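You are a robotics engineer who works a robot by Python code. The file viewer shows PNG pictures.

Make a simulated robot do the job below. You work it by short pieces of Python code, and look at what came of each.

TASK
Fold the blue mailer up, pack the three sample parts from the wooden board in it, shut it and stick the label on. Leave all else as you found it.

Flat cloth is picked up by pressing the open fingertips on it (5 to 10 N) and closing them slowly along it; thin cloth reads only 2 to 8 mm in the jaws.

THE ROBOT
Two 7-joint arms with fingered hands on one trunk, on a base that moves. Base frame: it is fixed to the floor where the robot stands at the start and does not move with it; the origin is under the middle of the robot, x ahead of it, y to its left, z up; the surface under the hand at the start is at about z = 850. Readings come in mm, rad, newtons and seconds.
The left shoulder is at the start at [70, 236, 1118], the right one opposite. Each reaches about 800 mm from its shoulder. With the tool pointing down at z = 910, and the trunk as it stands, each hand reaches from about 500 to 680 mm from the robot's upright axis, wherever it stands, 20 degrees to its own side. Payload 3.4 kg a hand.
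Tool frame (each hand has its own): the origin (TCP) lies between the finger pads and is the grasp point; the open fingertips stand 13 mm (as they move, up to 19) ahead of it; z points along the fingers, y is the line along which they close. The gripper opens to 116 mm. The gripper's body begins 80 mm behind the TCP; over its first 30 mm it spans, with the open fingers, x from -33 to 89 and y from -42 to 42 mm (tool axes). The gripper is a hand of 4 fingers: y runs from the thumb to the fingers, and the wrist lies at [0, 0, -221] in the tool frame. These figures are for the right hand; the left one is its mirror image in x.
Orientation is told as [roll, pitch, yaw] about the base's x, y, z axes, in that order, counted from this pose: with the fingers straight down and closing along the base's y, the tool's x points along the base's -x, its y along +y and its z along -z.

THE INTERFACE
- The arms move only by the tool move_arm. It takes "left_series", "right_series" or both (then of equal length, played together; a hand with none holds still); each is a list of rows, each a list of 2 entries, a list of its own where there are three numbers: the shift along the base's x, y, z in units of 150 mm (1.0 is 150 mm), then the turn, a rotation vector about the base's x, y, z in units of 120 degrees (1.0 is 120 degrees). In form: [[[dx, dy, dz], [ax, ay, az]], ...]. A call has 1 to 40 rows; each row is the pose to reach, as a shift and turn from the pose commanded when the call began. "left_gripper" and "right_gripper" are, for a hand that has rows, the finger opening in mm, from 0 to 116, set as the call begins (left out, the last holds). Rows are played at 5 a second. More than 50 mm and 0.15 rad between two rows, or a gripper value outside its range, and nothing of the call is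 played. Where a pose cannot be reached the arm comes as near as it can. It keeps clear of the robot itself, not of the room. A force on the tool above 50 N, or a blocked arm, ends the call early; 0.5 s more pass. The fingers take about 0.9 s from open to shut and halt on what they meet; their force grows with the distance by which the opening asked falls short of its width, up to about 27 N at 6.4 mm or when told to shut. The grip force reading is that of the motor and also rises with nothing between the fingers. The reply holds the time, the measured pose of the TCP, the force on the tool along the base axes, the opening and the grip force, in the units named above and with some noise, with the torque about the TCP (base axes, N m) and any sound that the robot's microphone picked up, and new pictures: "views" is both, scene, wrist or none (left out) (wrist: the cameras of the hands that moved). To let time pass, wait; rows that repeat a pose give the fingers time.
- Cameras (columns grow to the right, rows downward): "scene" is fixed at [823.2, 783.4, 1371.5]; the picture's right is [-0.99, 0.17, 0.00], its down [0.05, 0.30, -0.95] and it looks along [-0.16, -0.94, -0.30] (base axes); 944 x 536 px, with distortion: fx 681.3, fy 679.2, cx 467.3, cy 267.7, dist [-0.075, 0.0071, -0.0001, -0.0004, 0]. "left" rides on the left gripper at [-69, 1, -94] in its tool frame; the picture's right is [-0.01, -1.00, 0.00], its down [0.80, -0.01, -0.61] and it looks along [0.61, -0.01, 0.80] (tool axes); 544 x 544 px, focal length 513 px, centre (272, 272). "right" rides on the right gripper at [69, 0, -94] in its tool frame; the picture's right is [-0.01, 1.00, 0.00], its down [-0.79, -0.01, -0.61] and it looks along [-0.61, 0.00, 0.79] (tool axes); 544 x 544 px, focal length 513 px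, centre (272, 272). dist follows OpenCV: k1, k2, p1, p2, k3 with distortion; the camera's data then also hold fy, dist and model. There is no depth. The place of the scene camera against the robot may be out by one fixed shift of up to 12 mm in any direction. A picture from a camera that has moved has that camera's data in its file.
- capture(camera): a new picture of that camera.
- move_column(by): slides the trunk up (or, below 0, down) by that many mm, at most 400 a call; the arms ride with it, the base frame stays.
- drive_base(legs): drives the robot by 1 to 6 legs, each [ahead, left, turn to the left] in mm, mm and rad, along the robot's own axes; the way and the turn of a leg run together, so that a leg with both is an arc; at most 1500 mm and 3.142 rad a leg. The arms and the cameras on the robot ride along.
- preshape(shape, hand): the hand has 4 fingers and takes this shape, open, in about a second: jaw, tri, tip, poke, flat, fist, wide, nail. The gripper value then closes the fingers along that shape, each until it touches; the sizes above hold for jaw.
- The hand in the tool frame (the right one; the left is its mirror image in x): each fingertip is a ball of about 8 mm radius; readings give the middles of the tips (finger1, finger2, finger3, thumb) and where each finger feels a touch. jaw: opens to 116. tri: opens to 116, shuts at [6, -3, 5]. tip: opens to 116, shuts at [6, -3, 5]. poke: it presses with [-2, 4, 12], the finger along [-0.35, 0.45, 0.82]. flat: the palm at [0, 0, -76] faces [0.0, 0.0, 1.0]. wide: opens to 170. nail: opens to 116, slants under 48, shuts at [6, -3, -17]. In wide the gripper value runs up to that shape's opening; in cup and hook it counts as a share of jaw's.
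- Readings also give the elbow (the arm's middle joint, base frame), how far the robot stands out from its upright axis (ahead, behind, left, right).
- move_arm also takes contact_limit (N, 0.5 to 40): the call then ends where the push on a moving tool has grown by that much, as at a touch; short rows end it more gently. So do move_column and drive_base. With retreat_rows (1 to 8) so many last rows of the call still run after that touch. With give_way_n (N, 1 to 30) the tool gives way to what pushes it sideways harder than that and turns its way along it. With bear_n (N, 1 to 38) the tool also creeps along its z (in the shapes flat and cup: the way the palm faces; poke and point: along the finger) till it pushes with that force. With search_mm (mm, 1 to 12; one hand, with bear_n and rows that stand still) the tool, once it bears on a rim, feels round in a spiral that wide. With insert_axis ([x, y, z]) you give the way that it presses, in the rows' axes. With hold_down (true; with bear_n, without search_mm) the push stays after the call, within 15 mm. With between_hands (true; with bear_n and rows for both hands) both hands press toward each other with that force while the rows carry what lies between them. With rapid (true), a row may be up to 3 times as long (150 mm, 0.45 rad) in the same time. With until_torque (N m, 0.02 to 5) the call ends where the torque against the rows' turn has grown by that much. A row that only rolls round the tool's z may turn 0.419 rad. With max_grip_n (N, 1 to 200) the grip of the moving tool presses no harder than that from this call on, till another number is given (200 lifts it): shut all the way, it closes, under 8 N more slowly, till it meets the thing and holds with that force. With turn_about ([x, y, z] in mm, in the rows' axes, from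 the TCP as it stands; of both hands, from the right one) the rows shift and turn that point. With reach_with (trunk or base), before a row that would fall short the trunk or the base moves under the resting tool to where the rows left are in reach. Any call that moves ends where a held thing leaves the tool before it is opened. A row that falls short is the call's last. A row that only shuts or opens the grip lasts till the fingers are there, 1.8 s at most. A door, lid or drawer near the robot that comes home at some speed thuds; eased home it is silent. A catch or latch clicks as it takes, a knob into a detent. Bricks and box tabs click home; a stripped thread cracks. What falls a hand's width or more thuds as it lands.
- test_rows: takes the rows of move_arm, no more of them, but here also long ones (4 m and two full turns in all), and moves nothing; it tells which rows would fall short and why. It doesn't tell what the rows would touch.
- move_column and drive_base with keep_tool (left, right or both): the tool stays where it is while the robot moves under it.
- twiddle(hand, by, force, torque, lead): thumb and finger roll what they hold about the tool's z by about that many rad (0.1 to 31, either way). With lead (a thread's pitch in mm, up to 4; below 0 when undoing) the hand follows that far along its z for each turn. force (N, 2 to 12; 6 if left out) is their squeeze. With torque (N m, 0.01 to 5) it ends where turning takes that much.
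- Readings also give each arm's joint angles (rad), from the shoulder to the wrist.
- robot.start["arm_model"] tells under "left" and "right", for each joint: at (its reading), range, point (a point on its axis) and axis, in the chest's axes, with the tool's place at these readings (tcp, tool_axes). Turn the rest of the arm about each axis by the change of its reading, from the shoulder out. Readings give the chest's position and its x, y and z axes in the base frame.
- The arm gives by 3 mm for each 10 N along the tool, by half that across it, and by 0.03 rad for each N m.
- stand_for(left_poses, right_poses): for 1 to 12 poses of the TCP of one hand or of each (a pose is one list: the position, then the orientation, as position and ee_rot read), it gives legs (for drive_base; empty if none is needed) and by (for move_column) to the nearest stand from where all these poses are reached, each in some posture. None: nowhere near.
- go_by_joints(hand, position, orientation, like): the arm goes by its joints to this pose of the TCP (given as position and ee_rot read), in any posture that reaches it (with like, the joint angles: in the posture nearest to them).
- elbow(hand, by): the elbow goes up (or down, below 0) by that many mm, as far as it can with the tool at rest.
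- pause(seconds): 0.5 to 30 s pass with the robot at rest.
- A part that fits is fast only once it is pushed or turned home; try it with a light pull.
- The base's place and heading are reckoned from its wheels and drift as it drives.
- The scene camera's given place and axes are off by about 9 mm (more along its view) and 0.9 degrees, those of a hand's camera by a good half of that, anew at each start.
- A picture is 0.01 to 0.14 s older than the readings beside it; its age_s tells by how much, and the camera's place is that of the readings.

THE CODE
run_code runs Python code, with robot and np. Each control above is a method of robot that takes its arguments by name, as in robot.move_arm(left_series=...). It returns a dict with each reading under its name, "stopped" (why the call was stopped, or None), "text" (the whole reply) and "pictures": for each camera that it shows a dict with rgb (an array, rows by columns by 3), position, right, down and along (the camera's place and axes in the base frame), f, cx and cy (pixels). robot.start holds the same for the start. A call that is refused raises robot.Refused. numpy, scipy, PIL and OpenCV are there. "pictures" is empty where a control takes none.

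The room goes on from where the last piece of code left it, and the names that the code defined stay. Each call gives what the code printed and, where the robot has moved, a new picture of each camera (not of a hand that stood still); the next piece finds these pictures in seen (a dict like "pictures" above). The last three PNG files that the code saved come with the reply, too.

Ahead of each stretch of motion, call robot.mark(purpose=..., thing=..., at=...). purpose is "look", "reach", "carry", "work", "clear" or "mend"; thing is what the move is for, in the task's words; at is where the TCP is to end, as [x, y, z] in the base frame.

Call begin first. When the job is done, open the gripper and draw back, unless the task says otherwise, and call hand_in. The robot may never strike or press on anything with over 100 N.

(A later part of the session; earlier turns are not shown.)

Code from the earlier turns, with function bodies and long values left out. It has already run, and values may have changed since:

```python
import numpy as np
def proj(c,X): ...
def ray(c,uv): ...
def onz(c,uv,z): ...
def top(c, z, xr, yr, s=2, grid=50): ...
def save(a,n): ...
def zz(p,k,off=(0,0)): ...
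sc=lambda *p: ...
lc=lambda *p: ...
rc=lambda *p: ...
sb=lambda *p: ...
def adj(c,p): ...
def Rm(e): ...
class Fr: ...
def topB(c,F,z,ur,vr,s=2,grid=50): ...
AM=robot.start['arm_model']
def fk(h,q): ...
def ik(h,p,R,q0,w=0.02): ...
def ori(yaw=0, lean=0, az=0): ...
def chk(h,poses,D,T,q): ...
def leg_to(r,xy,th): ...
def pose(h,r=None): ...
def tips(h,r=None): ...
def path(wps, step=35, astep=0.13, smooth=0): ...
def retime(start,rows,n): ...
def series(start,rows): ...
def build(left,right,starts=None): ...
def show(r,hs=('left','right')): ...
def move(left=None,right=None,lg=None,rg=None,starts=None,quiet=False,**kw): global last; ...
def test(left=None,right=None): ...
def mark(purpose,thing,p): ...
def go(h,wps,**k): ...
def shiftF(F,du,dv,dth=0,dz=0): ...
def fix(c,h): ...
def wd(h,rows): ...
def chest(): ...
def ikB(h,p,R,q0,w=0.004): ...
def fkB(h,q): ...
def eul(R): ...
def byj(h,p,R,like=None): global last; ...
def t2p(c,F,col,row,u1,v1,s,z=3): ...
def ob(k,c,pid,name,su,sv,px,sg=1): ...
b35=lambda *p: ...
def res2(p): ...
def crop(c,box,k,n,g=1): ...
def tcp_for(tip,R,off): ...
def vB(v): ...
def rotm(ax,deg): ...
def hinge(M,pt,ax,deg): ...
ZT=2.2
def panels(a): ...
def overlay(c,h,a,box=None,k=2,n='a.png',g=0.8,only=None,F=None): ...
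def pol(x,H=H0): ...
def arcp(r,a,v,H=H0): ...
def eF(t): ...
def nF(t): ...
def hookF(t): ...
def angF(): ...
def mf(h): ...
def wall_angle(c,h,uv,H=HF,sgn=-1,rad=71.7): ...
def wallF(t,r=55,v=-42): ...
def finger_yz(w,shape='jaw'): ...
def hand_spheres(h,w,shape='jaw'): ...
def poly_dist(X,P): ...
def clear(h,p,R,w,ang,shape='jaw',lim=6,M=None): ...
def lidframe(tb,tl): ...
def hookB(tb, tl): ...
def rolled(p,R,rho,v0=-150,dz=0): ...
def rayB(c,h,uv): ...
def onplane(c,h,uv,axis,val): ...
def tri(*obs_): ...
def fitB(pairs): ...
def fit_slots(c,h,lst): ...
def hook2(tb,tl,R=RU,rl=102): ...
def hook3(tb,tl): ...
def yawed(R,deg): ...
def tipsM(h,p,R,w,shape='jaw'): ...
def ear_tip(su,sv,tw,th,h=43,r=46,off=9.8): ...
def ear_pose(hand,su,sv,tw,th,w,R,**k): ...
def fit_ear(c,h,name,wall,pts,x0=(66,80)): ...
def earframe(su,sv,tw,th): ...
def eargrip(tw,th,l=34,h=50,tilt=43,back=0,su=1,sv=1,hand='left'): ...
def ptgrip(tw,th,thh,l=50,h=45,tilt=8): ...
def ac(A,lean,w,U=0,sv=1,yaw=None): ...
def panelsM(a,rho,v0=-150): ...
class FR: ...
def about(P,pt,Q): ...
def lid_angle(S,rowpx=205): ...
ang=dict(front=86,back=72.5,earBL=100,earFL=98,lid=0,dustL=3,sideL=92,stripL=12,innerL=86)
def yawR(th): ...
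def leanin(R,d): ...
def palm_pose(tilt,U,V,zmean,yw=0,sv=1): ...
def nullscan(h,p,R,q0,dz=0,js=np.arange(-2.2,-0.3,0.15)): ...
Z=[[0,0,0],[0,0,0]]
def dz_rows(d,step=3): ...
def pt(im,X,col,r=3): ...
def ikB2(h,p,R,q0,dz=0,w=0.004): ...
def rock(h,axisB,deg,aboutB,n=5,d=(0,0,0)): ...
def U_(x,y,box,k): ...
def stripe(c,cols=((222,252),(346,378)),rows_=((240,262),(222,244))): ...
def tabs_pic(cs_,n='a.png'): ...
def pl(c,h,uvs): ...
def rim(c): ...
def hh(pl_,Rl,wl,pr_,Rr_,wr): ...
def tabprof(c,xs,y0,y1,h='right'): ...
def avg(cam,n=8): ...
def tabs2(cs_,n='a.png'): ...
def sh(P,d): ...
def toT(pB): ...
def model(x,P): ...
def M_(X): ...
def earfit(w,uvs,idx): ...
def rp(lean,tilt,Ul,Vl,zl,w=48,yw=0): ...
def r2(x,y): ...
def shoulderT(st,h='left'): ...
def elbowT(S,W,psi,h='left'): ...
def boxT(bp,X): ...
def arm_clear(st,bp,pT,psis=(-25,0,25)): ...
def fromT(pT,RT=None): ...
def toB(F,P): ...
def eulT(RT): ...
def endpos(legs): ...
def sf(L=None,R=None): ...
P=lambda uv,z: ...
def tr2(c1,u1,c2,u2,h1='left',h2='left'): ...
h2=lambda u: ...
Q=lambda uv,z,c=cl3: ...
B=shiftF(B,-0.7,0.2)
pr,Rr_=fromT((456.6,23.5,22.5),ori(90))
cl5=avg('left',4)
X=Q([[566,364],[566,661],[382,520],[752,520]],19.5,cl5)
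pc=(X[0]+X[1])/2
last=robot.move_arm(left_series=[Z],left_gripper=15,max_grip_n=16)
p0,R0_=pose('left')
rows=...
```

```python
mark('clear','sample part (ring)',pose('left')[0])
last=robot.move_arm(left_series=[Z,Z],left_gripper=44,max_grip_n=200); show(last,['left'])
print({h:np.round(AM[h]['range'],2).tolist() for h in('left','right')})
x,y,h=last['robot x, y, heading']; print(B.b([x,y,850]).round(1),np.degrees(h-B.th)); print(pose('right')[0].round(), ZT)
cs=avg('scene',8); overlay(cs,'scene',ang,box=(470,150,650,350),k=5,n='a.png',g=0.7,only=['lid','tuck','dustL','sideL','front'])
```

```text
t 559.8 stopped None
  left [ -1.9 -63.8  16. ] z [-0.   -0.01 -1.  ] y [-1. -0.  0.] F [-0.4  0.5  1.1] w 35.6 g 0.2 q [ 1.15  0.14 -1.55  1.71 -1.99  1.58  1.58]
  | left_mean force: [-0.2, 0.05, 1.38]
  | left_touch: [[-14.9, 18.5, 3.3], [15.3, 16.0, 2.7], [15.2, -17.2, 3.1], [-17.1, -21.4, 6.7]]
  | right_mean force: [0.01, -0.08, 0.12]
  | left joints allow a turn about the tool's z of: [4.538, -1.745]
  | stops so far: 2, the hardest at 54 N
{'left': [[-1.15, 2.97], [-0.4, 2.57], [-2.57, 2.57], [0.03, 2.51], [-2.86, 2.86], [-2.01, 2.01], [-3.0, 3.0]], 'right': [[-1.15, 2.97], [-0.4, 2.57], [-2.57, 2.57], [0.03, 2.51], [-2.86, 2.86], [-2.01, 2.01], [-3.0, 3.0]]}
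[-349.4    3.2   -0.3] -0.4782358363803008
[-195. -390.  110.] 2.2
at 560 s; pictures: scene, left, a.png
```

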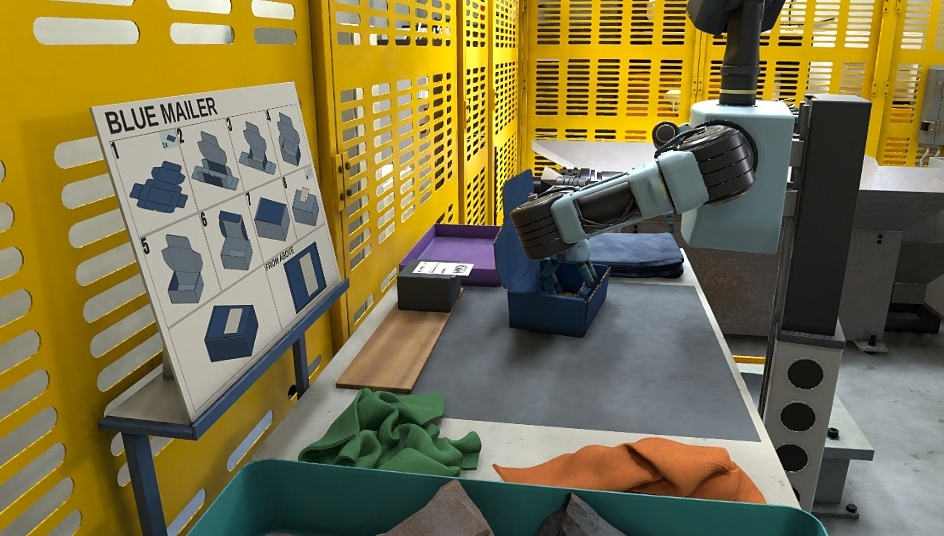

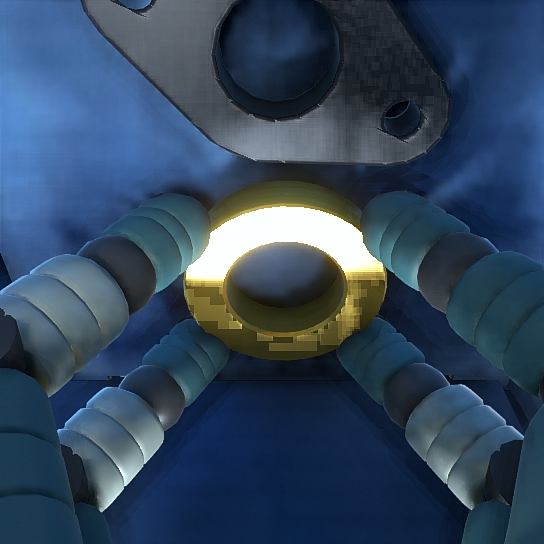

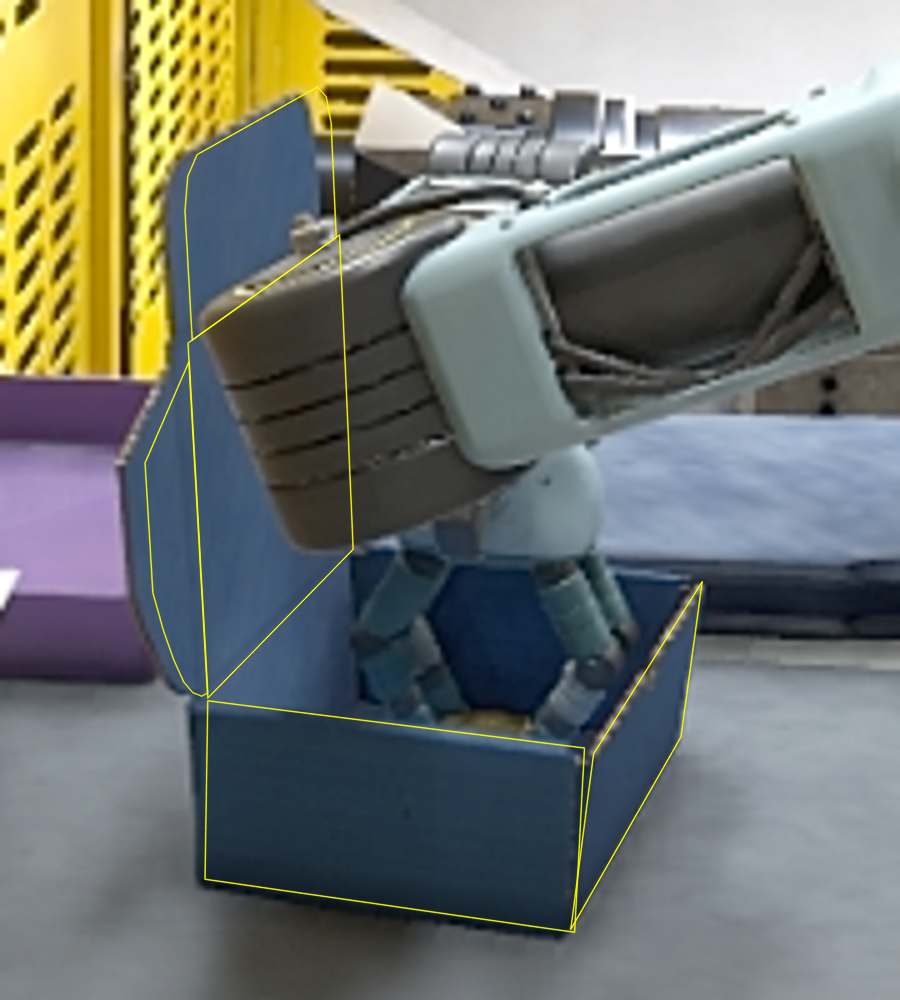

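```python
HG=np.array([78.4,0,74.0])
def lidax(phi): f=np.radians(phi); return np.array([-np.sin(f),0,np.cos(f)]),np.array([-np.cos(f),0,-np.sin(f)])
def flap_pose(h,s,d,al,de,phi,back=0):
    sv=1 if h=='left' else -1; es,en=lidax(phi); de=np.radians(de); a=np.radians(al)
    ed=sv*np.cos(de)*np.array([0,1.,0])+np.sin(de)*en
    z=-(np.cos(a)*es+np.sin(a)*ed); c=np.sin(a)*es-np.cos(a)*ed; x=c if h=='right' else -c
    return HG+[0,sv*102.6,0]+s*es+d*ed-(5+back)*z, np.stack([x,np.cross(z,x),z],1)
def angs(phi,de,tau=0,deR=None):
    a=dict(ang); a.update(back=85,lid=phi+5,dustL=de,dustR=de if deR is None else deR,tuck=tau); return a
def ikS(h,p,R,q0,du=0,dz=0,w=0.004):
    c,A=chest(); c=c+B.R@[du,0,dz]; q,e=ik(h,A.T@(B.w(p)-c),A.T@B.R@R,np.array(q0,float),w)
    pts=fk(h,q)[2]; return q,e,B.b(c+A@pts[3])
for s,d,al in((90,38,35),(92,38,40),(95,37,42),(90,38,45)):
    print(s,d,al)
    for de,phi,tau in((0,-6,0),(50,-6,0),(94,-6,0),(94,38,0),(94,44,0),(94,42,50),(94,42,60),(94,42,70)):
        p,R=flap_pose('right',s,d,al,de,phi); c=clear('right',p,R,3,angs(phi,de,tau),lim=12); c={k:v for k,v in c.items() if 'dustR' not in k}
        print('  ',de,phi,tau,p.round(),list(c.items())[:5])
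```

```text
90 38 35
   0 -6 0 [  88. -143.  168.] []
   50 -6 0 [  57. -129.  171.] []
   94 -6 0 [  48. -100.  172.] [('tht/lid', 11.7)]
   94 38 0 [ -12. -100.  123.] [('tht/lid', 10.7)]
   94 44 0 [ -16. -100.  113.] [('f2t/innerR', 8.7), ('f2t/sideR', 9.4), ('f2l/sideR', 9.4), ('f2t/stripR', 9.8), ('f2l/innerR', 9.8)]
   94 42 50 [ -15. -100.  117.] [('body/tuck', 5.1), ('thp/tuck', 8.6), ('tht/lid', 10.6), ('f2t/innerR', 12.0)]
   94 42 60 [ -15. -100.  117.] [('thp/tuck', -3.1), ('body/tuck', -0.5), ('tht/lid', 10.6), ('f2t/innerR', 12.0)]
   94 42 70 [ -15. -100.  117.] [('thp/tuck', -10.9), ('body/tuck', 5.6), ('thl/tuck', 7.6), ('tht/lid', 10.6), ('f2t/innerR', 12.0)]
92 38 40
   0 -6 0 [  88. -144.  169.] []
   50 -6 0 [  57. -129.  173.] []
   94 -6 0 [  48. -100.  174.] []
   94 38 0 [ -13. -100.  124.] [('tht/lid', 11.7)]
   94 44 0 [ -18. -100.  114.] [('f2t/innerR', 9.9), ('f2l/sideR', 10.1), ('f2t/sideR', 10.5), ('f2l/innerR', 10.5), ('f2t/stripR', 11.0)]
   94 42 50 [ -16. -100.  118.] [('tht/lid', 11.6)]
   94 42 60 [ -16. -100.  118.] [('thp/tuck', 2.5), ('body/tuck', 6.0), ('tht/lid', 11.6)]
   94 42 70 [ -16. -100.  118.] [('thp/tuck', -8.3), ('thl/tuck', 7.7), ('body/tuck', 7.9), ('tht/lid', 11.6)]
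95 37 42
   0 -6 0 [  89. -143.  172.] []
   50 -6 0 [  58. -129.  175.] []
   94 -6 0 [  49. -100.  176.] []
   94 38 0 [ -14. -100.  127.] [('tht/lid', 11.1)]
   94 44 0 [ -19. -100.  117.] [('tht/lid', 11.0)]
   94 42 50 [ -18. -100.  120.] [('tht/lid', 11.0)]
   94 42 60 [ -18. -100.  120.] [('thp/tuck', 2.4), ('body/tuck', 8.3), ('tht/lid', 11.0)]
   94 42 70 [ -18. -100.  120.] [('thp/tuck', -8.3), ('thl/tuck', 5.4), ('body/tuck', 10.3), ('tht/lid', 11.0)]
90 38 45
   0 -6 0 [  88. -144.  167.] []
   50 -6 0 [  57. -129.  170.] []
   94 -6 0 [  47. -100.  171.] []
   94 38 0 [ -12. -100.  122.] []
   94 44 0 [ -16. -100.  113.] [('f2l/sideR', 8.1), ('f2t/innerR', 8.4), ('f2l/innerR', 8.5), ('f2t/sideR', 9.0), ('f2l/stripR', 9.1)]
   94 42 50 [ -15. -100.  116.] [('f2l/sideR', 11.5), ('f2t/innerR', 11.5), ('f2l/innerR', 11.8)]
   94 42 60 [ -15. -100.  116.] [('thp/tuck', 10.5), ('f2l/sideR', 11.5), ('f2t/innerR', 11.5), ('f2l/innerR', 11.8)]
   94 42 70 [ -15. -100.  116.] [('thp/tuck', -0.8), ('body/tuck', 9.9), ('f2l/sideR', 11.5), ('f2t/innerR', 11.5), ('thl/tuck', 11.8)]
at 560 s; pictures: none, as the robot has not moved
```

```python
SP,DP,AL=91,38,43
def seq(h):
    out=[flap_pose(h,SP,DP,AL,de,-6) for de in np.linspace(0,94,7)]+[flap_pose(h,SP,DP,AL,94,ph) for ph in (10,26,42)]
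    return out
for du,dz in((-120,0),(-160,0),(-200,0),(-160,-80)):
    print('==',du,dz)
    for h,q0 in(('left',[1.3,0.9,-1.3,1.3,-1.8,1.3,-2.5]),('right',[1.7,0.9,-1.7,1.3,1.8,-1.3,0.5])):
        q=q0
        for i,(p,R) in enumerate(seq(h)):
            q,e,E=ikS(h,p,R,q,du,dz)
            if i in(0,3,6,8,9): print(h,i,q.round(2),round(e,1),E.round())
```

```text
== -120 0
left 0 [ 1.21  0.7  -1.04  1.2  -1.22  1.49 -2.66] 0.0 [-181.  391.  289.]
left 3 [ 1.12  1.01 -1.08  1.98 -1.8   1.08 -1.38] 0.0 [-241.  453.  293.]
left 6 [ 1.2   0.62 -1.21  2.06 -2.42  1.7  -0.26] 0.0 [-173.  373.  278.]
left 8 [ 1.9   0.36 -2.36  2.35 -2.84  1.66  0.83] 0.0 [-143.  312.  419.]
left 9 [ 1.79  0.   -2.55  2.21 -2.84  1.97  1.16] 13.1 [-128.  218.  391.]
right 0 [ 1.44  0.72 -1.43  1.16  2.19 -1.36  0.4 ] 0.0 [-183. -396.  329.]
right 3 [ 1.55  1.03 -1.59  1.96  1.49 -0.87  1.79] 0.0 [-242. -457.  351.]
right 6 [ 1.37  0.64 -1.39  2.04  0.82 -1.6   2.95] 0.0 [-174. -379.  313.]
right 8 [ 0.69  0.68 -1.32  2.34 -0.36 -1.6   2.98] 0.0 [-255. -388.  181.]
right 9 [ 0.1   0.57 -1.04  2.21 -1.05 -1.22  2.98] 0.0 [-368. -363.  113.]
== -160 0
left 0 [ 1.29  0.51 -1.02  0.86 -1.28  1.57 -2.79] 0.0 [-194.  347.  300.]
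left 3 [ 1.12  0.89 -1.05  1.8  -1.79  1.11 -1.48] 0.0 [-259.  432.  285.]
left 6 [ 1.23  0.58 -1.21  1.9  -2.42  1.62 -0.35] 0.0 [-205.  362.  282.]
left 8 [ 1.91  0.38 -2.37  2.23 -2.84  1.52  0.79] 0.0 [-185.  316.  423.]
left 9 [ 1.83  0.03 -2.55  2.11 -2.84  1.83  1.12] 16.6 [-169.  226.  401.]
right 0 [ 1.48  0.52 -1.46  0.8   2.22 -1.46  0.26] 0.0 [-195. -349.  334.]
right 3 [ 1.62  0.93 -1.67  1.77  1.59 -0.83  1.68] 0.0 [-260. -439.  361.]
right 6 [ 1.53  0.6  -1.54  1.88  0.91 -1.45  2.94] 0.0 [-205. -370.  346.]
right 8 [ 0.75  0.66 -1.28  2.22 -0.28 -1.51  2.98] 0.0 [-281. -383.  190.]
right 9 [ 0.19  0.54 -1.01  2.11 -0.96 -1.18  2.98] 0.0 [-383. -355.  115.]
== -200 0
left 0 [ 1.39  0.25 -0.78  0.38 -1.57  1.66 -2.98] 7.5 [-210.  283.  325.]
left 3 [ 0.96  0.65 -0.74  1.59 -1.95  1.3  -1.64] 0.0 [-278.  386.  241.]
left 6 [ 1.06  0.43 -0.97  1.72 -2.6   1.66 -0.58] 0.0 [-245.  326.  242.]
left 8 [ 1.91  0.38 -2.36  2.1  -2.84  1.4   0.74] 0.0 [-226.  318.  421.]
left 9 [ 1.84  0.05 -2.55  2.   -2.84  1.7   1.08] 19.6 [-209.  231.  405.]
right 0 [ 1.5   0.19 -1.3   0.2   2.05 -1.61  0.05] 9.1 [-211. -263.  343.]
right 3 [ 1.6   0.03 -2.3   0.05  2.84 -1.46  0.72] 88.0 [-210. -225.  343.]
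right 6 [ 1.65 -0.36 -2.55  0.05  2.26 -1.42  2.11] 107.0 [-233. -125.  351.]
right 8 [ 0.82  0.63 -1.27  2.08 -0.21 -1.42  2.98] 0.0 [-307. -376.  199.]
right 9 [ 0.28  0.5  -0.98  2.   -0.89 -1.12  2.98] 0.0 [-400. -345.  117.]
== -160 -80
left 0 [ 1.44  0.5  -1.    0.84 -1.26  1.68 -2.69] 0.0 [-187.  343.  256.]
left 3 [ 1.31  0.87 -1.03  1.77 -1.68  1.26 -1.45] 0.0 [-245.  428.  238.]
left 6 [ 1.51  0.58 -1.27  1.86 -2.18  1.67 -0.34] 0.0 [-195.  362.  267.]
left 8 [ 1.7   0.68 -1.89  2.33 -2.84  1.61  0.31] 0.0 [-209.  385.  295.]
left 9 [ 2.09  0.13 -2.52  2.31 -2.84  1.76  1.08] 0.0 [-190.  254.  389.]
right 0 [ 1.62  0.5  -1.44  0.78  2.23 -1.57  0.36] 0.0 [-193. -345.  290.]
right 3 [ 1.76  0.91 -1.59  1.74  1.71 -1.    1.67] 0.0 [-260. -436.  309.]
right 6 [ 1.87  0.59 -1.67  1.85  1.2  -1.41  2.92] 0.0 [-213. -366.  343.]
right 8 [ 1.05  0.68 -1.3   2.32  0.01 -1.67  2.98] 0.0 [-242. -387.  166.]
right 9 [ 0.65  0.67 -1.27  2.3  -0.63 -1.5   2.98] 0.0 [-299. -385.   95.]
at 560 s; pictures: none, as the robot has not moved
```

```python
def flap_pose(h,s,d,al,de,phi,back=0,up=None):
    up=(h=='left') if up is None else up
    sv=1 if h=='left' else -1; es,en=lidax(phi); de=np.radians(de); a=np.radians(al)
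    ed=sv*np.cos(de)*np.array([0,1.,0])+np.sin(de)*en
    z=-(np.cos(a)*es+np.sin(a)*ed); c=(np.sin(a)*es-np.cos(a)*ed)*(1 if up else -1); x=c if h=='right' else -c
    return HG+[0,sv*102.6,0]+s*es+d*ed-(5+back)*z, np.stack([x,np.cross(z,x),z],1)
G={'left':(92,38,30),'right':(98,38,43)}
for h in G:
    for de,phi,tau in((0,-6,0),(50,-6,0),(94,-6,0),(94,32,0),(94,36,0),(94,40,0))+(((94,36,50),(94,36,58)) if h=='right' else ()):
        p,R=flap_pose(h,*G[h],de,phi); c=clear(h,p,R,3,angs(phi,de,tau),lim=13); c={k:v for k,v in c.items() if 'dust' not in k}
        print(h,de,phi,tau,p.round(),list(c.items())[:5])
def tuck_ball(phi,tau,t,V):
    es,en=lidax(phi); et,ent=lidax(phi+tau); return HG+140.7*es+t*et-9.1*ent+[0,V,0]
def tuck_pose(phi,tau,t,lean,V=40):
    R=ori(0,lean,180); return tuck_ball(phi,tau,t,V)-R@[-19,0,5],R
def seq(h): 
    o=[flap_pose(h,*G[h],de,-6) for de in np.linspace(0,94,7)]+[flap_pose(h,*G[h],94,ph) for ph in (8,22,36)]
    if h=='left': o+=[tuck_pose(36,0,57,25),tuck_pose(36,55,57,25),tuck_pose(45,100,51,35),tuck_pose(66,100,48,40)]
    return o
for du,dz in((-110,0),(-140,0),(-140,-60)):
    print('==',du,dz)
    for h,q0 in(('left',[1.3,0.9,-1.3,1.3,-1.8,1.3,-2.5]),('right',[1.7,0.9,-1.7,1.3,1.8,-1.3,-2.5])):
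        q=q0
        for i,(p,R) in enumerate(seq(h)):
            q,e,E=ikS(h,p,R,q,du,dz)
            if i in(0,3,6,8,9,10,11,13): print(h,i,q.round(2),round(e,1),E.round())
```

```text
left 0 -6 0 [ 88. 143. 170.] []
left 50 -6 0 [ 58. 129. 173.] []
left 94 -6 0 [ 48. 100. 174.] [('tht/lid', 10.8), ('thl/lid', 12.9)]
left 94 32 0 [ -7. 100. 134.] [('tht/lid', 9.9), ('thl/lid', 12.0), ('f1t/lid', 12.7)]
left 94 36 0 [-11. 100. 128.] [('tht/lid', 9.8), ('thl/lid', 11.9), ('f1t/lid', 12.6)]
left 94 40 0 [-14. 100. 122.] [('tht/lid', 9.7), ('thl/lid', 11.8), ('f1t/lid', 12.6)]
right 0 -6 0 [  89. -144.  175.] []
right 50 -6 0 [  57. -129.  178.] []
right 94 -6 0 [  48. -100.  179.] []
right 94 32 0 [ -11. -100.  138.] [('f2t/lid', 12.4)]
right 94 36 0 [ -15. -100.  132.] [('f2t/lid', 12.4)]
right 94 40 0 [ -19. -100.  125.] [('f2t/lid', 12.3)]
right 94 36 50 [ -15. -100.  132.] [('f2t/lid', 12.4)]
right 94 36 58 [ -15. -100.  132.] [('f2p/tuck', 4.3), ('body/tuck', 11.9), ('f2l/tuck', 12.1), ('f2t/lid', 12.4)]
== -110 0
left 0 [ 1.32  0.67 -1.14  1.27 -1.34  1.56 -2.52] 0.0 [-162.  385.  309.]
left 3 [ 1.29  0.89 -1.18  1.87 -1.71  1.33 -1.36] 0.0 [-199.  430.  311.]
left 6 [ 1.37  0.61 -1.28  1.92 -2.08  1.69 -0.29] 0.0 [-152.  369.  314.]
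left 8 [ 1.51  0.72 -1.79  2.37 -2.68  1.6   0.24] 0.0 [-164.  393.  335.]
left 9 [ 1.86  0.38 -2.35  2.39 -2.84  1.67  0.84] 0.0 [-132.  316.  409.]
left 10 [ 1.91  0.52 -1.59  2.15 -1.68  1.57  0.07] 0.0 [-151.  345.  438.]
left 11 [ 1.86  0.51 -1.66  2.28 -1.77  1.54  0.22] 0.0 [-145.  342.  423.]
left 13 [ 1.63  0.35 -2.02  2.36 -2.46  1.6   0.58] 0.0 [-123.  304.  357.]
right 0 [ 1.41  0.75 -1.37  1.23  2.15 -1.37 -2.7 ] 0.0 [-179. -403.  326.]
right 3 [ 1.48  1.05 -1.48  2.    1.46 -0.93 -1.34] 0.0 [-237. -461.  342.]
right 6 [ 1.55  0.66 -1.54  2.08  0.92 -1.54 -0.09] 0.0 [-163. -384.  349.]
right 8 [ 1.41  0.67 -1.87  2.39  0.1  -1.71  0.29] 0.0 [-169. -386.  309.]
right 9 [ 1.3   0.59 -2.07  2.32 -0.34 -1.85  0.4 ] 0.0 [-168. -370.  276.]
== -140 0
left 0 [ 1.36  0.55 -1.14  1.05 -1.38  1.6  -2.62] 0.0 [-175.  356.  314.]
left 3 [ 1.3   0.81 -1.17  1.72 -1.72  1.34 -1.43] 0.0 [-215.  414.  309.]
left 6 [ 1.37  0.57 -1.27  1.79 -2.1   1.66 -0.37] 0.0 [-176.  358.  314.]
left 8 [ 1.44  0.72 -1.7   2.27 -2.69  1.55  0.14] 0.0 [-196.  394.  322.]
left 9 [ 1.88  0.4  -2.36  2.31 -2.84  1.57  0.8 ] 0.0 [-165.  321.  414.]
left 10 [ 1.93  0.51 -1.64  2.05 -1.68  1.51 -0.01] 0.0 [-181.  342.  442.]
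left 11 [ 1.88  0.51 -1.7   2.19 -1.77  1.48  0.13] 0.0 [-177.  343.  428.]
left 13 [ 1.67  0.37 -2.04  2.29 -2.44  1.5   0.52] 0.0 [-155.  310.  367.]
right 0 [ 1.48  0.63 -1.46  1.    2.22 -1.41 -2.8 ] 0.0 [-188. -375.  336.]
right 3 [ 1.6   0.98 -1.62  1.86  1.55 -0.87 -1.41] 0.0 [-251. -448.  359.]
right 6 [ 1.65  0.63 -1.65  1.96  0.98 -1.42 -0.12] 0.0 [-189. -376.  371.]
right 8 [ 1.5   0.65 -1.92  2.3   0.16 -1.61  0.32] 0.0 [-194. -383.  329.]
right 9 [ 1.4   0.57 -2.11  2.25 -0.25 -1.77  0.47] 0.0 [-189. -365.  298.]
== -140 -60
left 0 [ 1.48  0.54 -1.14  1.01 -1.33  1.69 -2.58] 0.0 [-170.  351.  284.]
left 3 [ 1.45  0.79 -1.17  1.69 -1.62  1.43 -1.42] 0.0 [-207.  411.  279.]
left 6 [ 1.55  0.56 -1.3   1.76 -1.94  1.7  -0.37] 0.0 [-172.  356.  297.]
left 8 [ 1.5   0.73 -1.54  2.3  -2.53  1.62  0.05] 0.0 [-196.  396.  280.]
left 9 [ 1.72  0.65 -2.    2.4  -2.84  1.64  0.43] 0.0 [-185.  379.  318.]
left 10 [ 1.85  0.48 -1.39  1.97 -1.65  1.73 -0.09] 0.0 [-175.  336.  371.]
left 11 [ 1.8   0.51 -1.43  2.13 -1.71  1.7   0.04] 0.0 [-173.  342.  355.]
left 13 [ 1.63  0.47 -1.79  2.35 -2.32  1.64  0.36] 0.0 [-162.  332.  303.]
right 0 [ 1.59  0.62 -1.45  0.99  2.24 -1.49 -2.73] 0.0 [-187. -373.  302.]
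right 3 [ 1.73  0.97 -1.59  1.85  1.66 -0.98 -1.42] 0.0 [-251. -446.  322.]
right 6 [ 1.85  0.62 -1.67  1.94  1.16 -1.43 -0.16] 0.0 [-195. -373.  357.]
right 8 [ 1.74  0.66 -1.9   2.36  0.4  -1.6   0.33] 0.0 [-195. -384.  325.]
right 9 [ 1.63  0.57 -2.1   2.38 -0.03 -1.79  0.49] 0.0 [-182. -365.  295.]
at 560 s; pictures: none, as the robot has not moved
```

```python
p0,R0_=pose('left')
mark('clear','sample part (ring)',(-12,-58,118))
move(left=[(p0+[0,0,2],R0_),(p0+[0,0,8],R0_),(p0+[0,0,35],R0_),(p0+[0,2,70],R0_),(np.array([-12,-58,118.]),R0_)],lg=48)
cl6=avg('left',6); overlay(cl6,'left',angs(-6,0),k=2,n='a.png',g=0.7,only=['base','lid','back','front','stripR','dustR'])
```

```text
t 561.5 stopped None
  left [-10.8 -59.3 120.2] z [ 0.   -0.01 -1.  ] y [-1. -0. -0.] F [ 0.4  0.8 -1.3] w 47.7 g 0.0 q [ 1.33  0.14 -1.41  1.84 -1.78  1.74  1.68]
  | left joints allow a turn about the tool's z of: [4.538, -1.396]
  | stops so far: 2, the hardest at 54 N
at 562 s; pictures: scene, left, a.png
```

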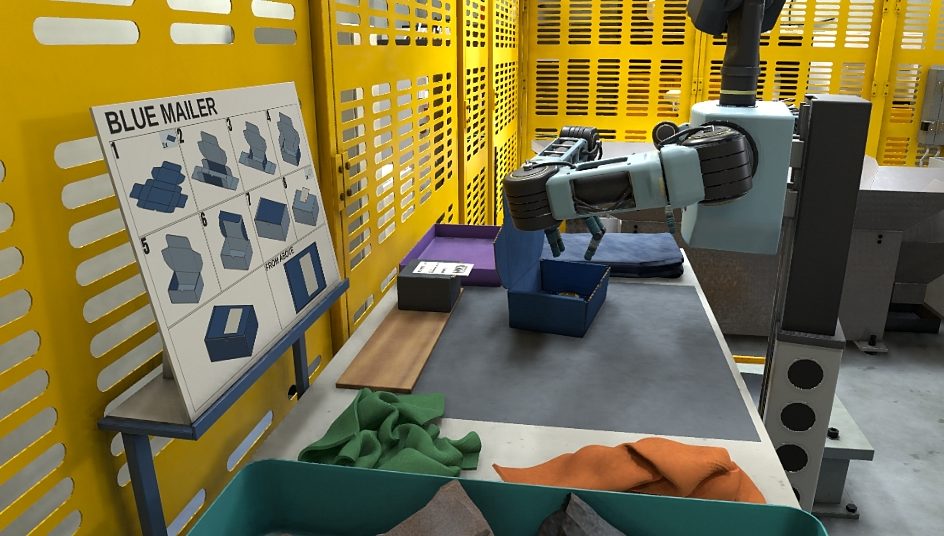

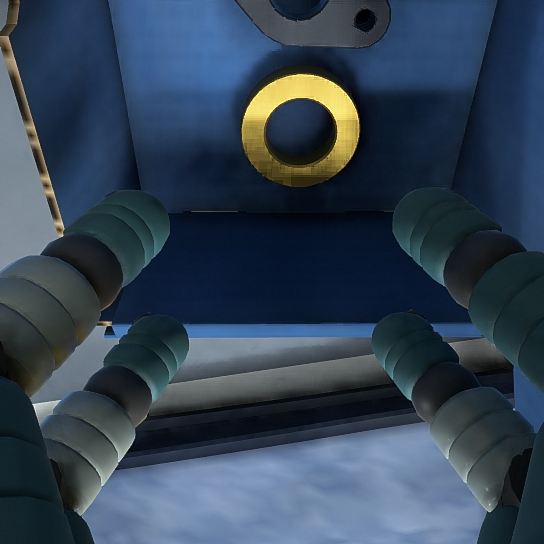

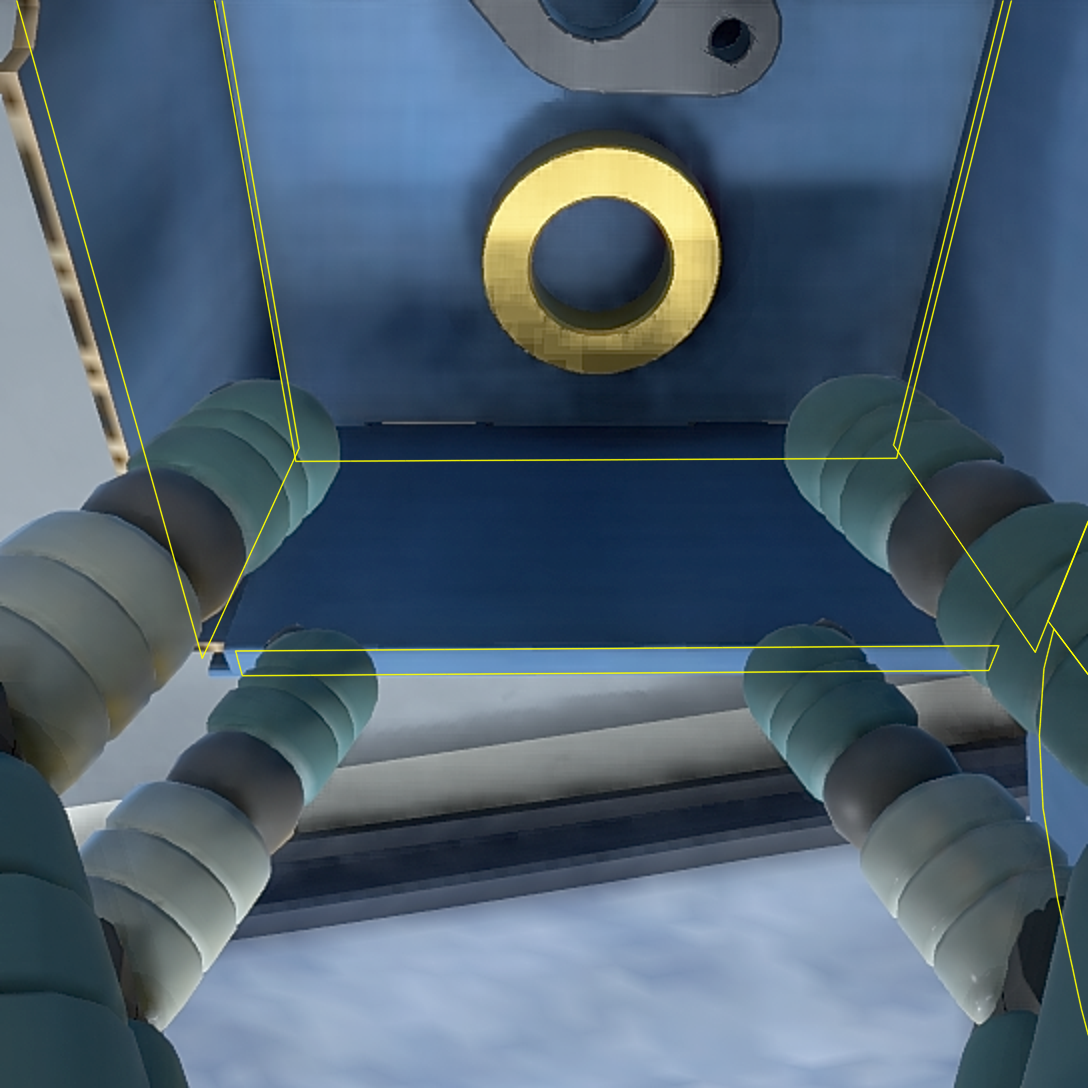

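```python
B=shiftF(B,-1.0,0)
mark('reach','dust flaps of the mailer',pose('left')[0]+[-140,0,0])
last=robot.drive_base(legs=[[-140,0,0]]); show(last)
x,y,h=last['robot x, y, heading']; print(B.b([x,y,850]).round(1),np.degrees(h-B.th))
cl7=avg('left',6); overlay(cl7,'left',angs(-6,0),k=2,n='a.png',g=0.7,only=['base','lid','back','front','stripR','dustR'])
cs=avg('scene',8); overlay(cs,'scene',angs(-6,0),box=(470,150,650,350),k=5,n='b.png',g=0.7,only=['lid','tuck','dustL','dustR','sideL','front'])
```

```text
t 563.3 stopped None
  left [-149.4  -57.8  118.9] z [ 0. -0. -1.] y [-1. -0. -0.] F [-0.1  0.1  1.1] w 47.7 g 0.1 q [ 1.33  0.14 -1.41  1.84 -1.78  1.75  1.68]
  right [-334.9 -389.   111. ] z [-0.24  0.35 -0.9 ] y [-0.03  0.93  0.37] F [-0.3  0.1 -0.1] w 101.1 g 0.1 q [ 1.63  2.3  -1.76  2.37  1.82 -1.72 -1.57]
  | stops so far: 2, the hardest at 54 N
[-486.5    4.4   -0.3] -0.7647147339457127
at 563 s; pictures: scene, right, left, a.png, b.png
```

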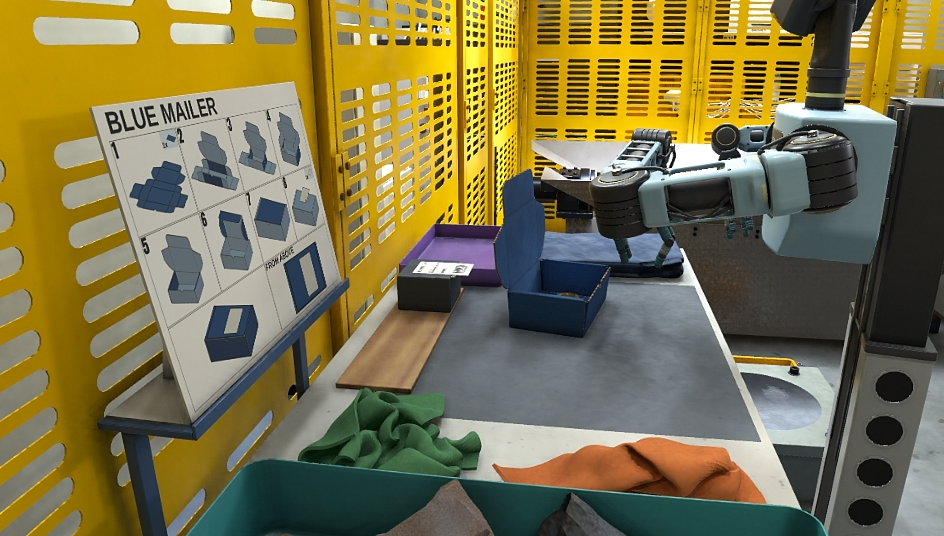

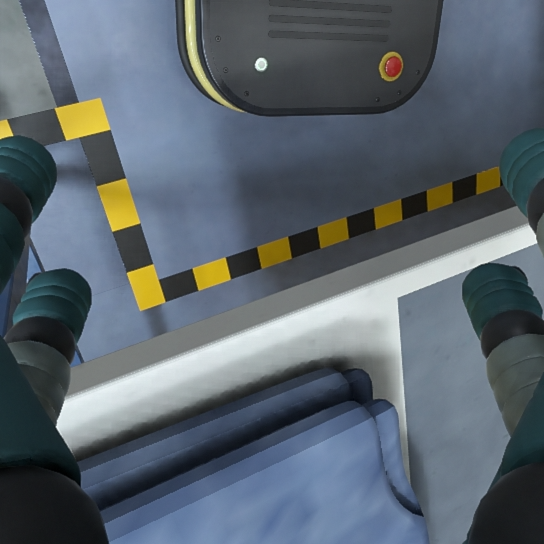

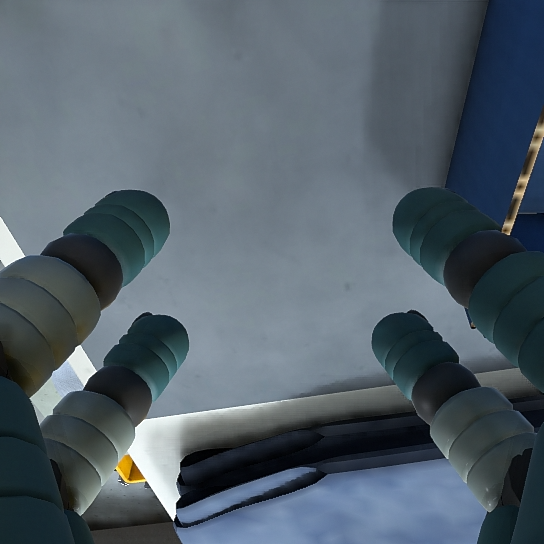

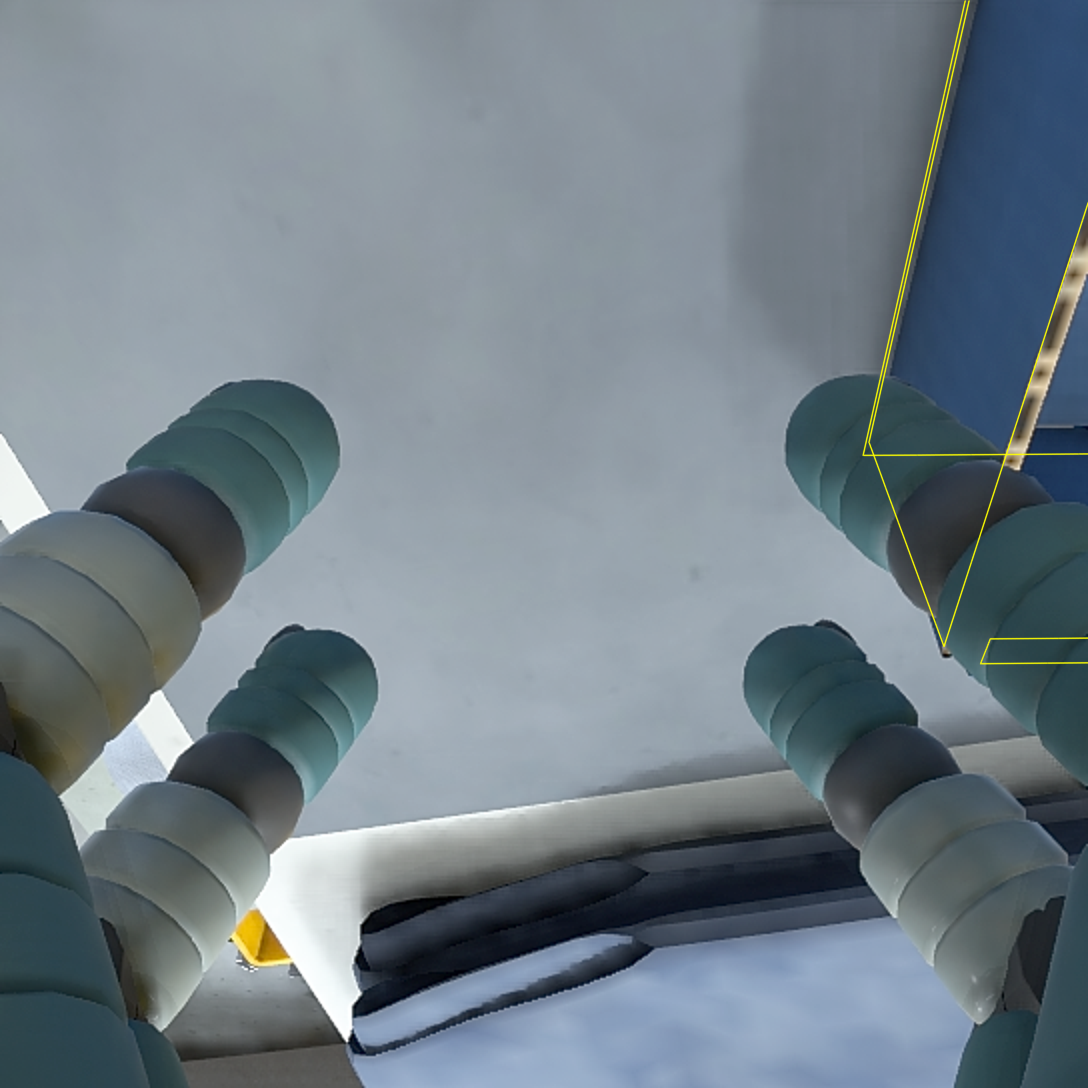

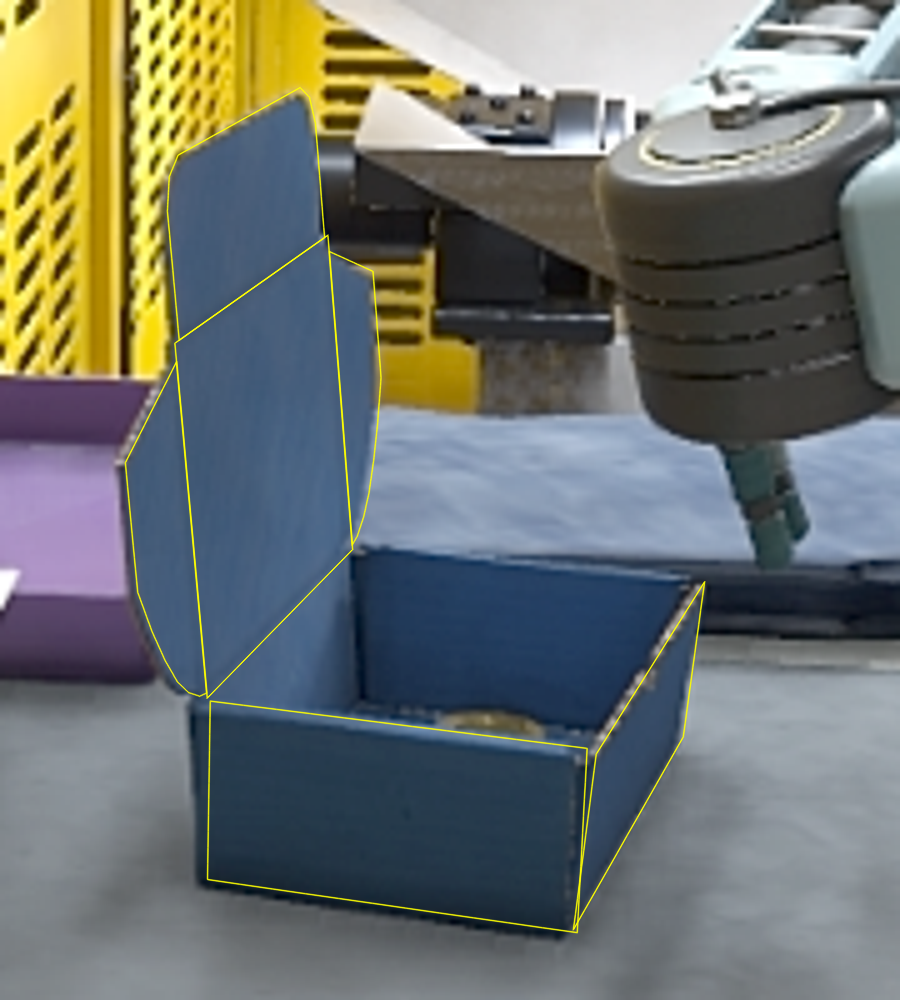

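```python
B=shiftF(B,2.3,-0.8)
A0=angs(-6,0)
PL=flap_pose('left',*G['left'],0,-6,back=62); PR=flap_pose('right',*G['right'],0,-6,back=62)
L=path([pose('left'),(np.array([-115,40,165.]),ori(25)),(np.array([-30,165,222.]),ori(-40,12,90)),PL],step=40,astep=0.145,smooth=2)
Rr=path([pose('right'),(np.array([-150,-300,200.]),ori(50,33,-70)),PR],step=40,astep=0.145,smooth=1)
print(len(L),len(Rr),PL[0].round(),PR[0].round())
print([clear('left',p,R,40,A0,lim=20) for p,R in L]); print([clear('right',p,R,40,A0,lim=20) for p,R in Rr])
print(wd('left',L),wd('right',Rr))
for h,rows in(('left',L),('right',Rr)):
    q=last[h+'_joint angles']
    for i,(p,R) in enumerate(rows):
        q,e,E=ikS(h,p,R,q)
        if i%3==0 or i==len(rows)-1: print(h,q.round(2),round(e,1),E.round())
test(L,Rr)
# whole sequence, long rows
def longrows(h,base): 
    return base[3::4]+[base[-1]]+[flap_pose(h,*G[h],de,-6) for de in np.linspace(0,94,7)]+[flap_pose(h,*G[h],94,ph) for ph in (4,14,24,30,36)]
a,b=longrows('left',L),longrows('right',retime(pose('right'),Rr,len(L)))
print(len(a),len(b)); test(a,b)
```

```text
22 13 [ 94. 174. 223.] [  94. -186.  220.]
[{}, {}, {}, {}, {}, {}, {}, {}, {}, {}, {}, {}, {}, {}, {}, {}, {}, {}, {}, {}, {}, {}]
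[{}, {}, {}, {}, {}, {}, {}, {}, {}, {}, {}, {}, {}]
[393. 388. 383. 378. 374. 371. 368. 366. 362. 360. 361. 365. 371. 379. 391. 406. 421. 441. 463. 487. 512. 539.] [282. 292. 305. 322. 342. 365. 386. 408. 433. 459. 487. 516. 546.]
left [ 1.34  0.17 -1.4   1.85 -1.76  1.75  1.51] 0.0 [-151.  256.  297.]
left [ 1.38  0.3  -1.37  1.92 -1.7   1.76  1.02] 0.0 [-154.  292.  309.]
left [ 1.41  0.43 -1.33  1.97 -1.64  1.78  0.52] 0.0 [-161.  325.  319.]
left [ 1.42  0.6  -1.26  2.   -1.61  1.76 -0.05] 0.0 [-179.  370.  326.]
left [ 1.41  0.77 -1.18  1.96 -1.55  1.74 -0.68] 0.0 [-203.  408.  331.]
left [ 1.4   0.83 -1.11  1.79 -1.48  1.74 -1.32] 0.0 [-215.  422.  333.]
left [ 1.38  0.76 -1.06  1.49 -1.44  1.69 -1.95] 0.0 [-204.  408.  327.]
left [ 1.44  0.54 -1.04  0.95 -1.41  1.75 -2.65] 0.0 [-172.  356.  335.]
right [ 1.67  2.19 -1.75  2.33  1.89 -1.72 -1.61] 0.0 [-561. -471.  335.]
right [ 1.79  1.82 -1.73  2.17  2.07 -1.66 -1.79] 0.0 [-466. -504.  341.]
right [ 1.8   1.45 -1.72  1.89  2.21 -1.56 -2.09] 0.0 [-368. -501.  364.]
right [ 1.72  1.09 -1.67  1.51  2.28 -1.46 -2.43] 0.0 [-277. -464.  374.]
right [ 1.63  0.65 -1.59  0.88  2.35 -1.53 -2.88] 0.0 [-191. -377.  367.]
TEST every row is in reach
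left fingertips at the last pose, as now bent (base frame): [[609.0, -402.0, 1075.0], [624.0, -372.0, 1057.0], [570.0, -339.0, 1063.0], [554.0, -367.0, 1082.0]]
right fingertips at the last pose, as now bent (base frame): [[347.0, -651.0, 1060.0], [364.0, -629.0, 1085.0], [462.0, -690.0, 1073.0], [445.0, -712.0, 1048.0]]
18 18
TEST every row is in reach
left fingertips at the last pose, as now bent (base frame): [[490.0, -352.0, 993.0], [475.0, -347.0, 958.0], [444.0, -403.0, 961.0], [458.0, -410.0, 995.0]]
right fingertips at the last pose, as now bent (base frame): [[391.0, -496.0, 965.0], [396.0, -501.0, 1002.0], [329.0, -596.0, 997.0], [324.0, -591.0, 961.0]]
at 563 s; pictures: scene
```

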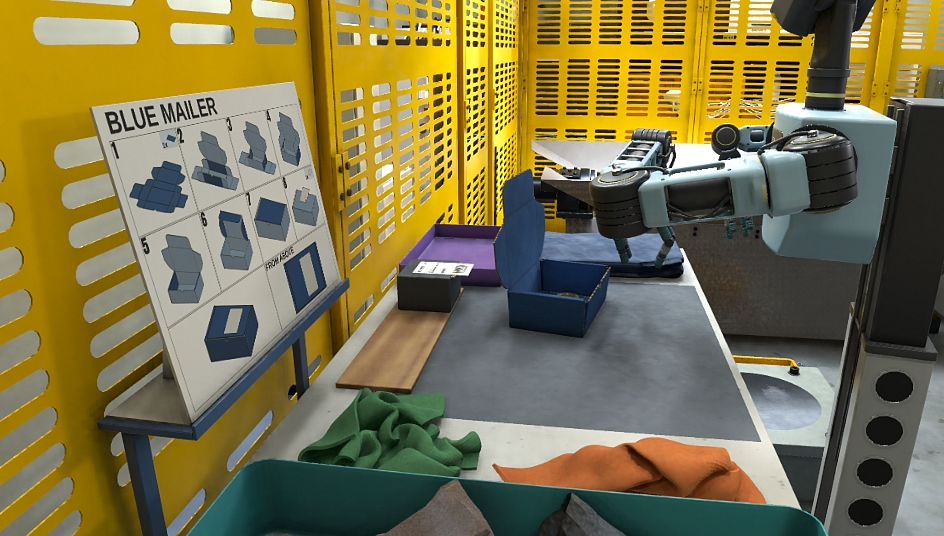

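```python
mark('reach','dust flaps of the mailer',flap_pose('left',*G['left'],0,-6)[0])
move(L,Rr,lg=34,rg=34)
cl8=avg('left',6); cr8=avg('right',6)
overlay(cl8,'left',A0,k=2,n='a.png',g=0.7,only=['lid','tuck','stripL','dustL','sideL']); overlay(cr8,'right',A0,k=2,n='b.png',g=0.7,only=['lid','tuck','stripR','dustR','sideR'])
```

```text
t 569.0 stopped None
  left [ 96.  174.5 223.5] z [-0.09 -0.5  -0.86] y [ 0.99 -0.   -0.1 ] F [-0.3  0.1  0. ] w 34.2 g 0.1 q [ 1.44  0.57 -1.08  1.   -1.37  1.73 -2.63]
  right [  97.1 -184.4  220.6] z [-0.08  0.68 -0.73] y [-0.99 -0.    0.11] F [-0.5  0.8  0.3] w 33.3 g 0.1 q [ 1.62  0.66 -1.56  0.91  2.33 -1.52 -2.86]
  | left joints allow a turn about the tool's z of: [0.349, -5.76]
  | right joints allow a turn about the tool's z of: [5.934, -0.175]
  | stops so far: 2, the hardest at 54 N
at 569 s; pictures: scene, right, left, a.png, b.png
```

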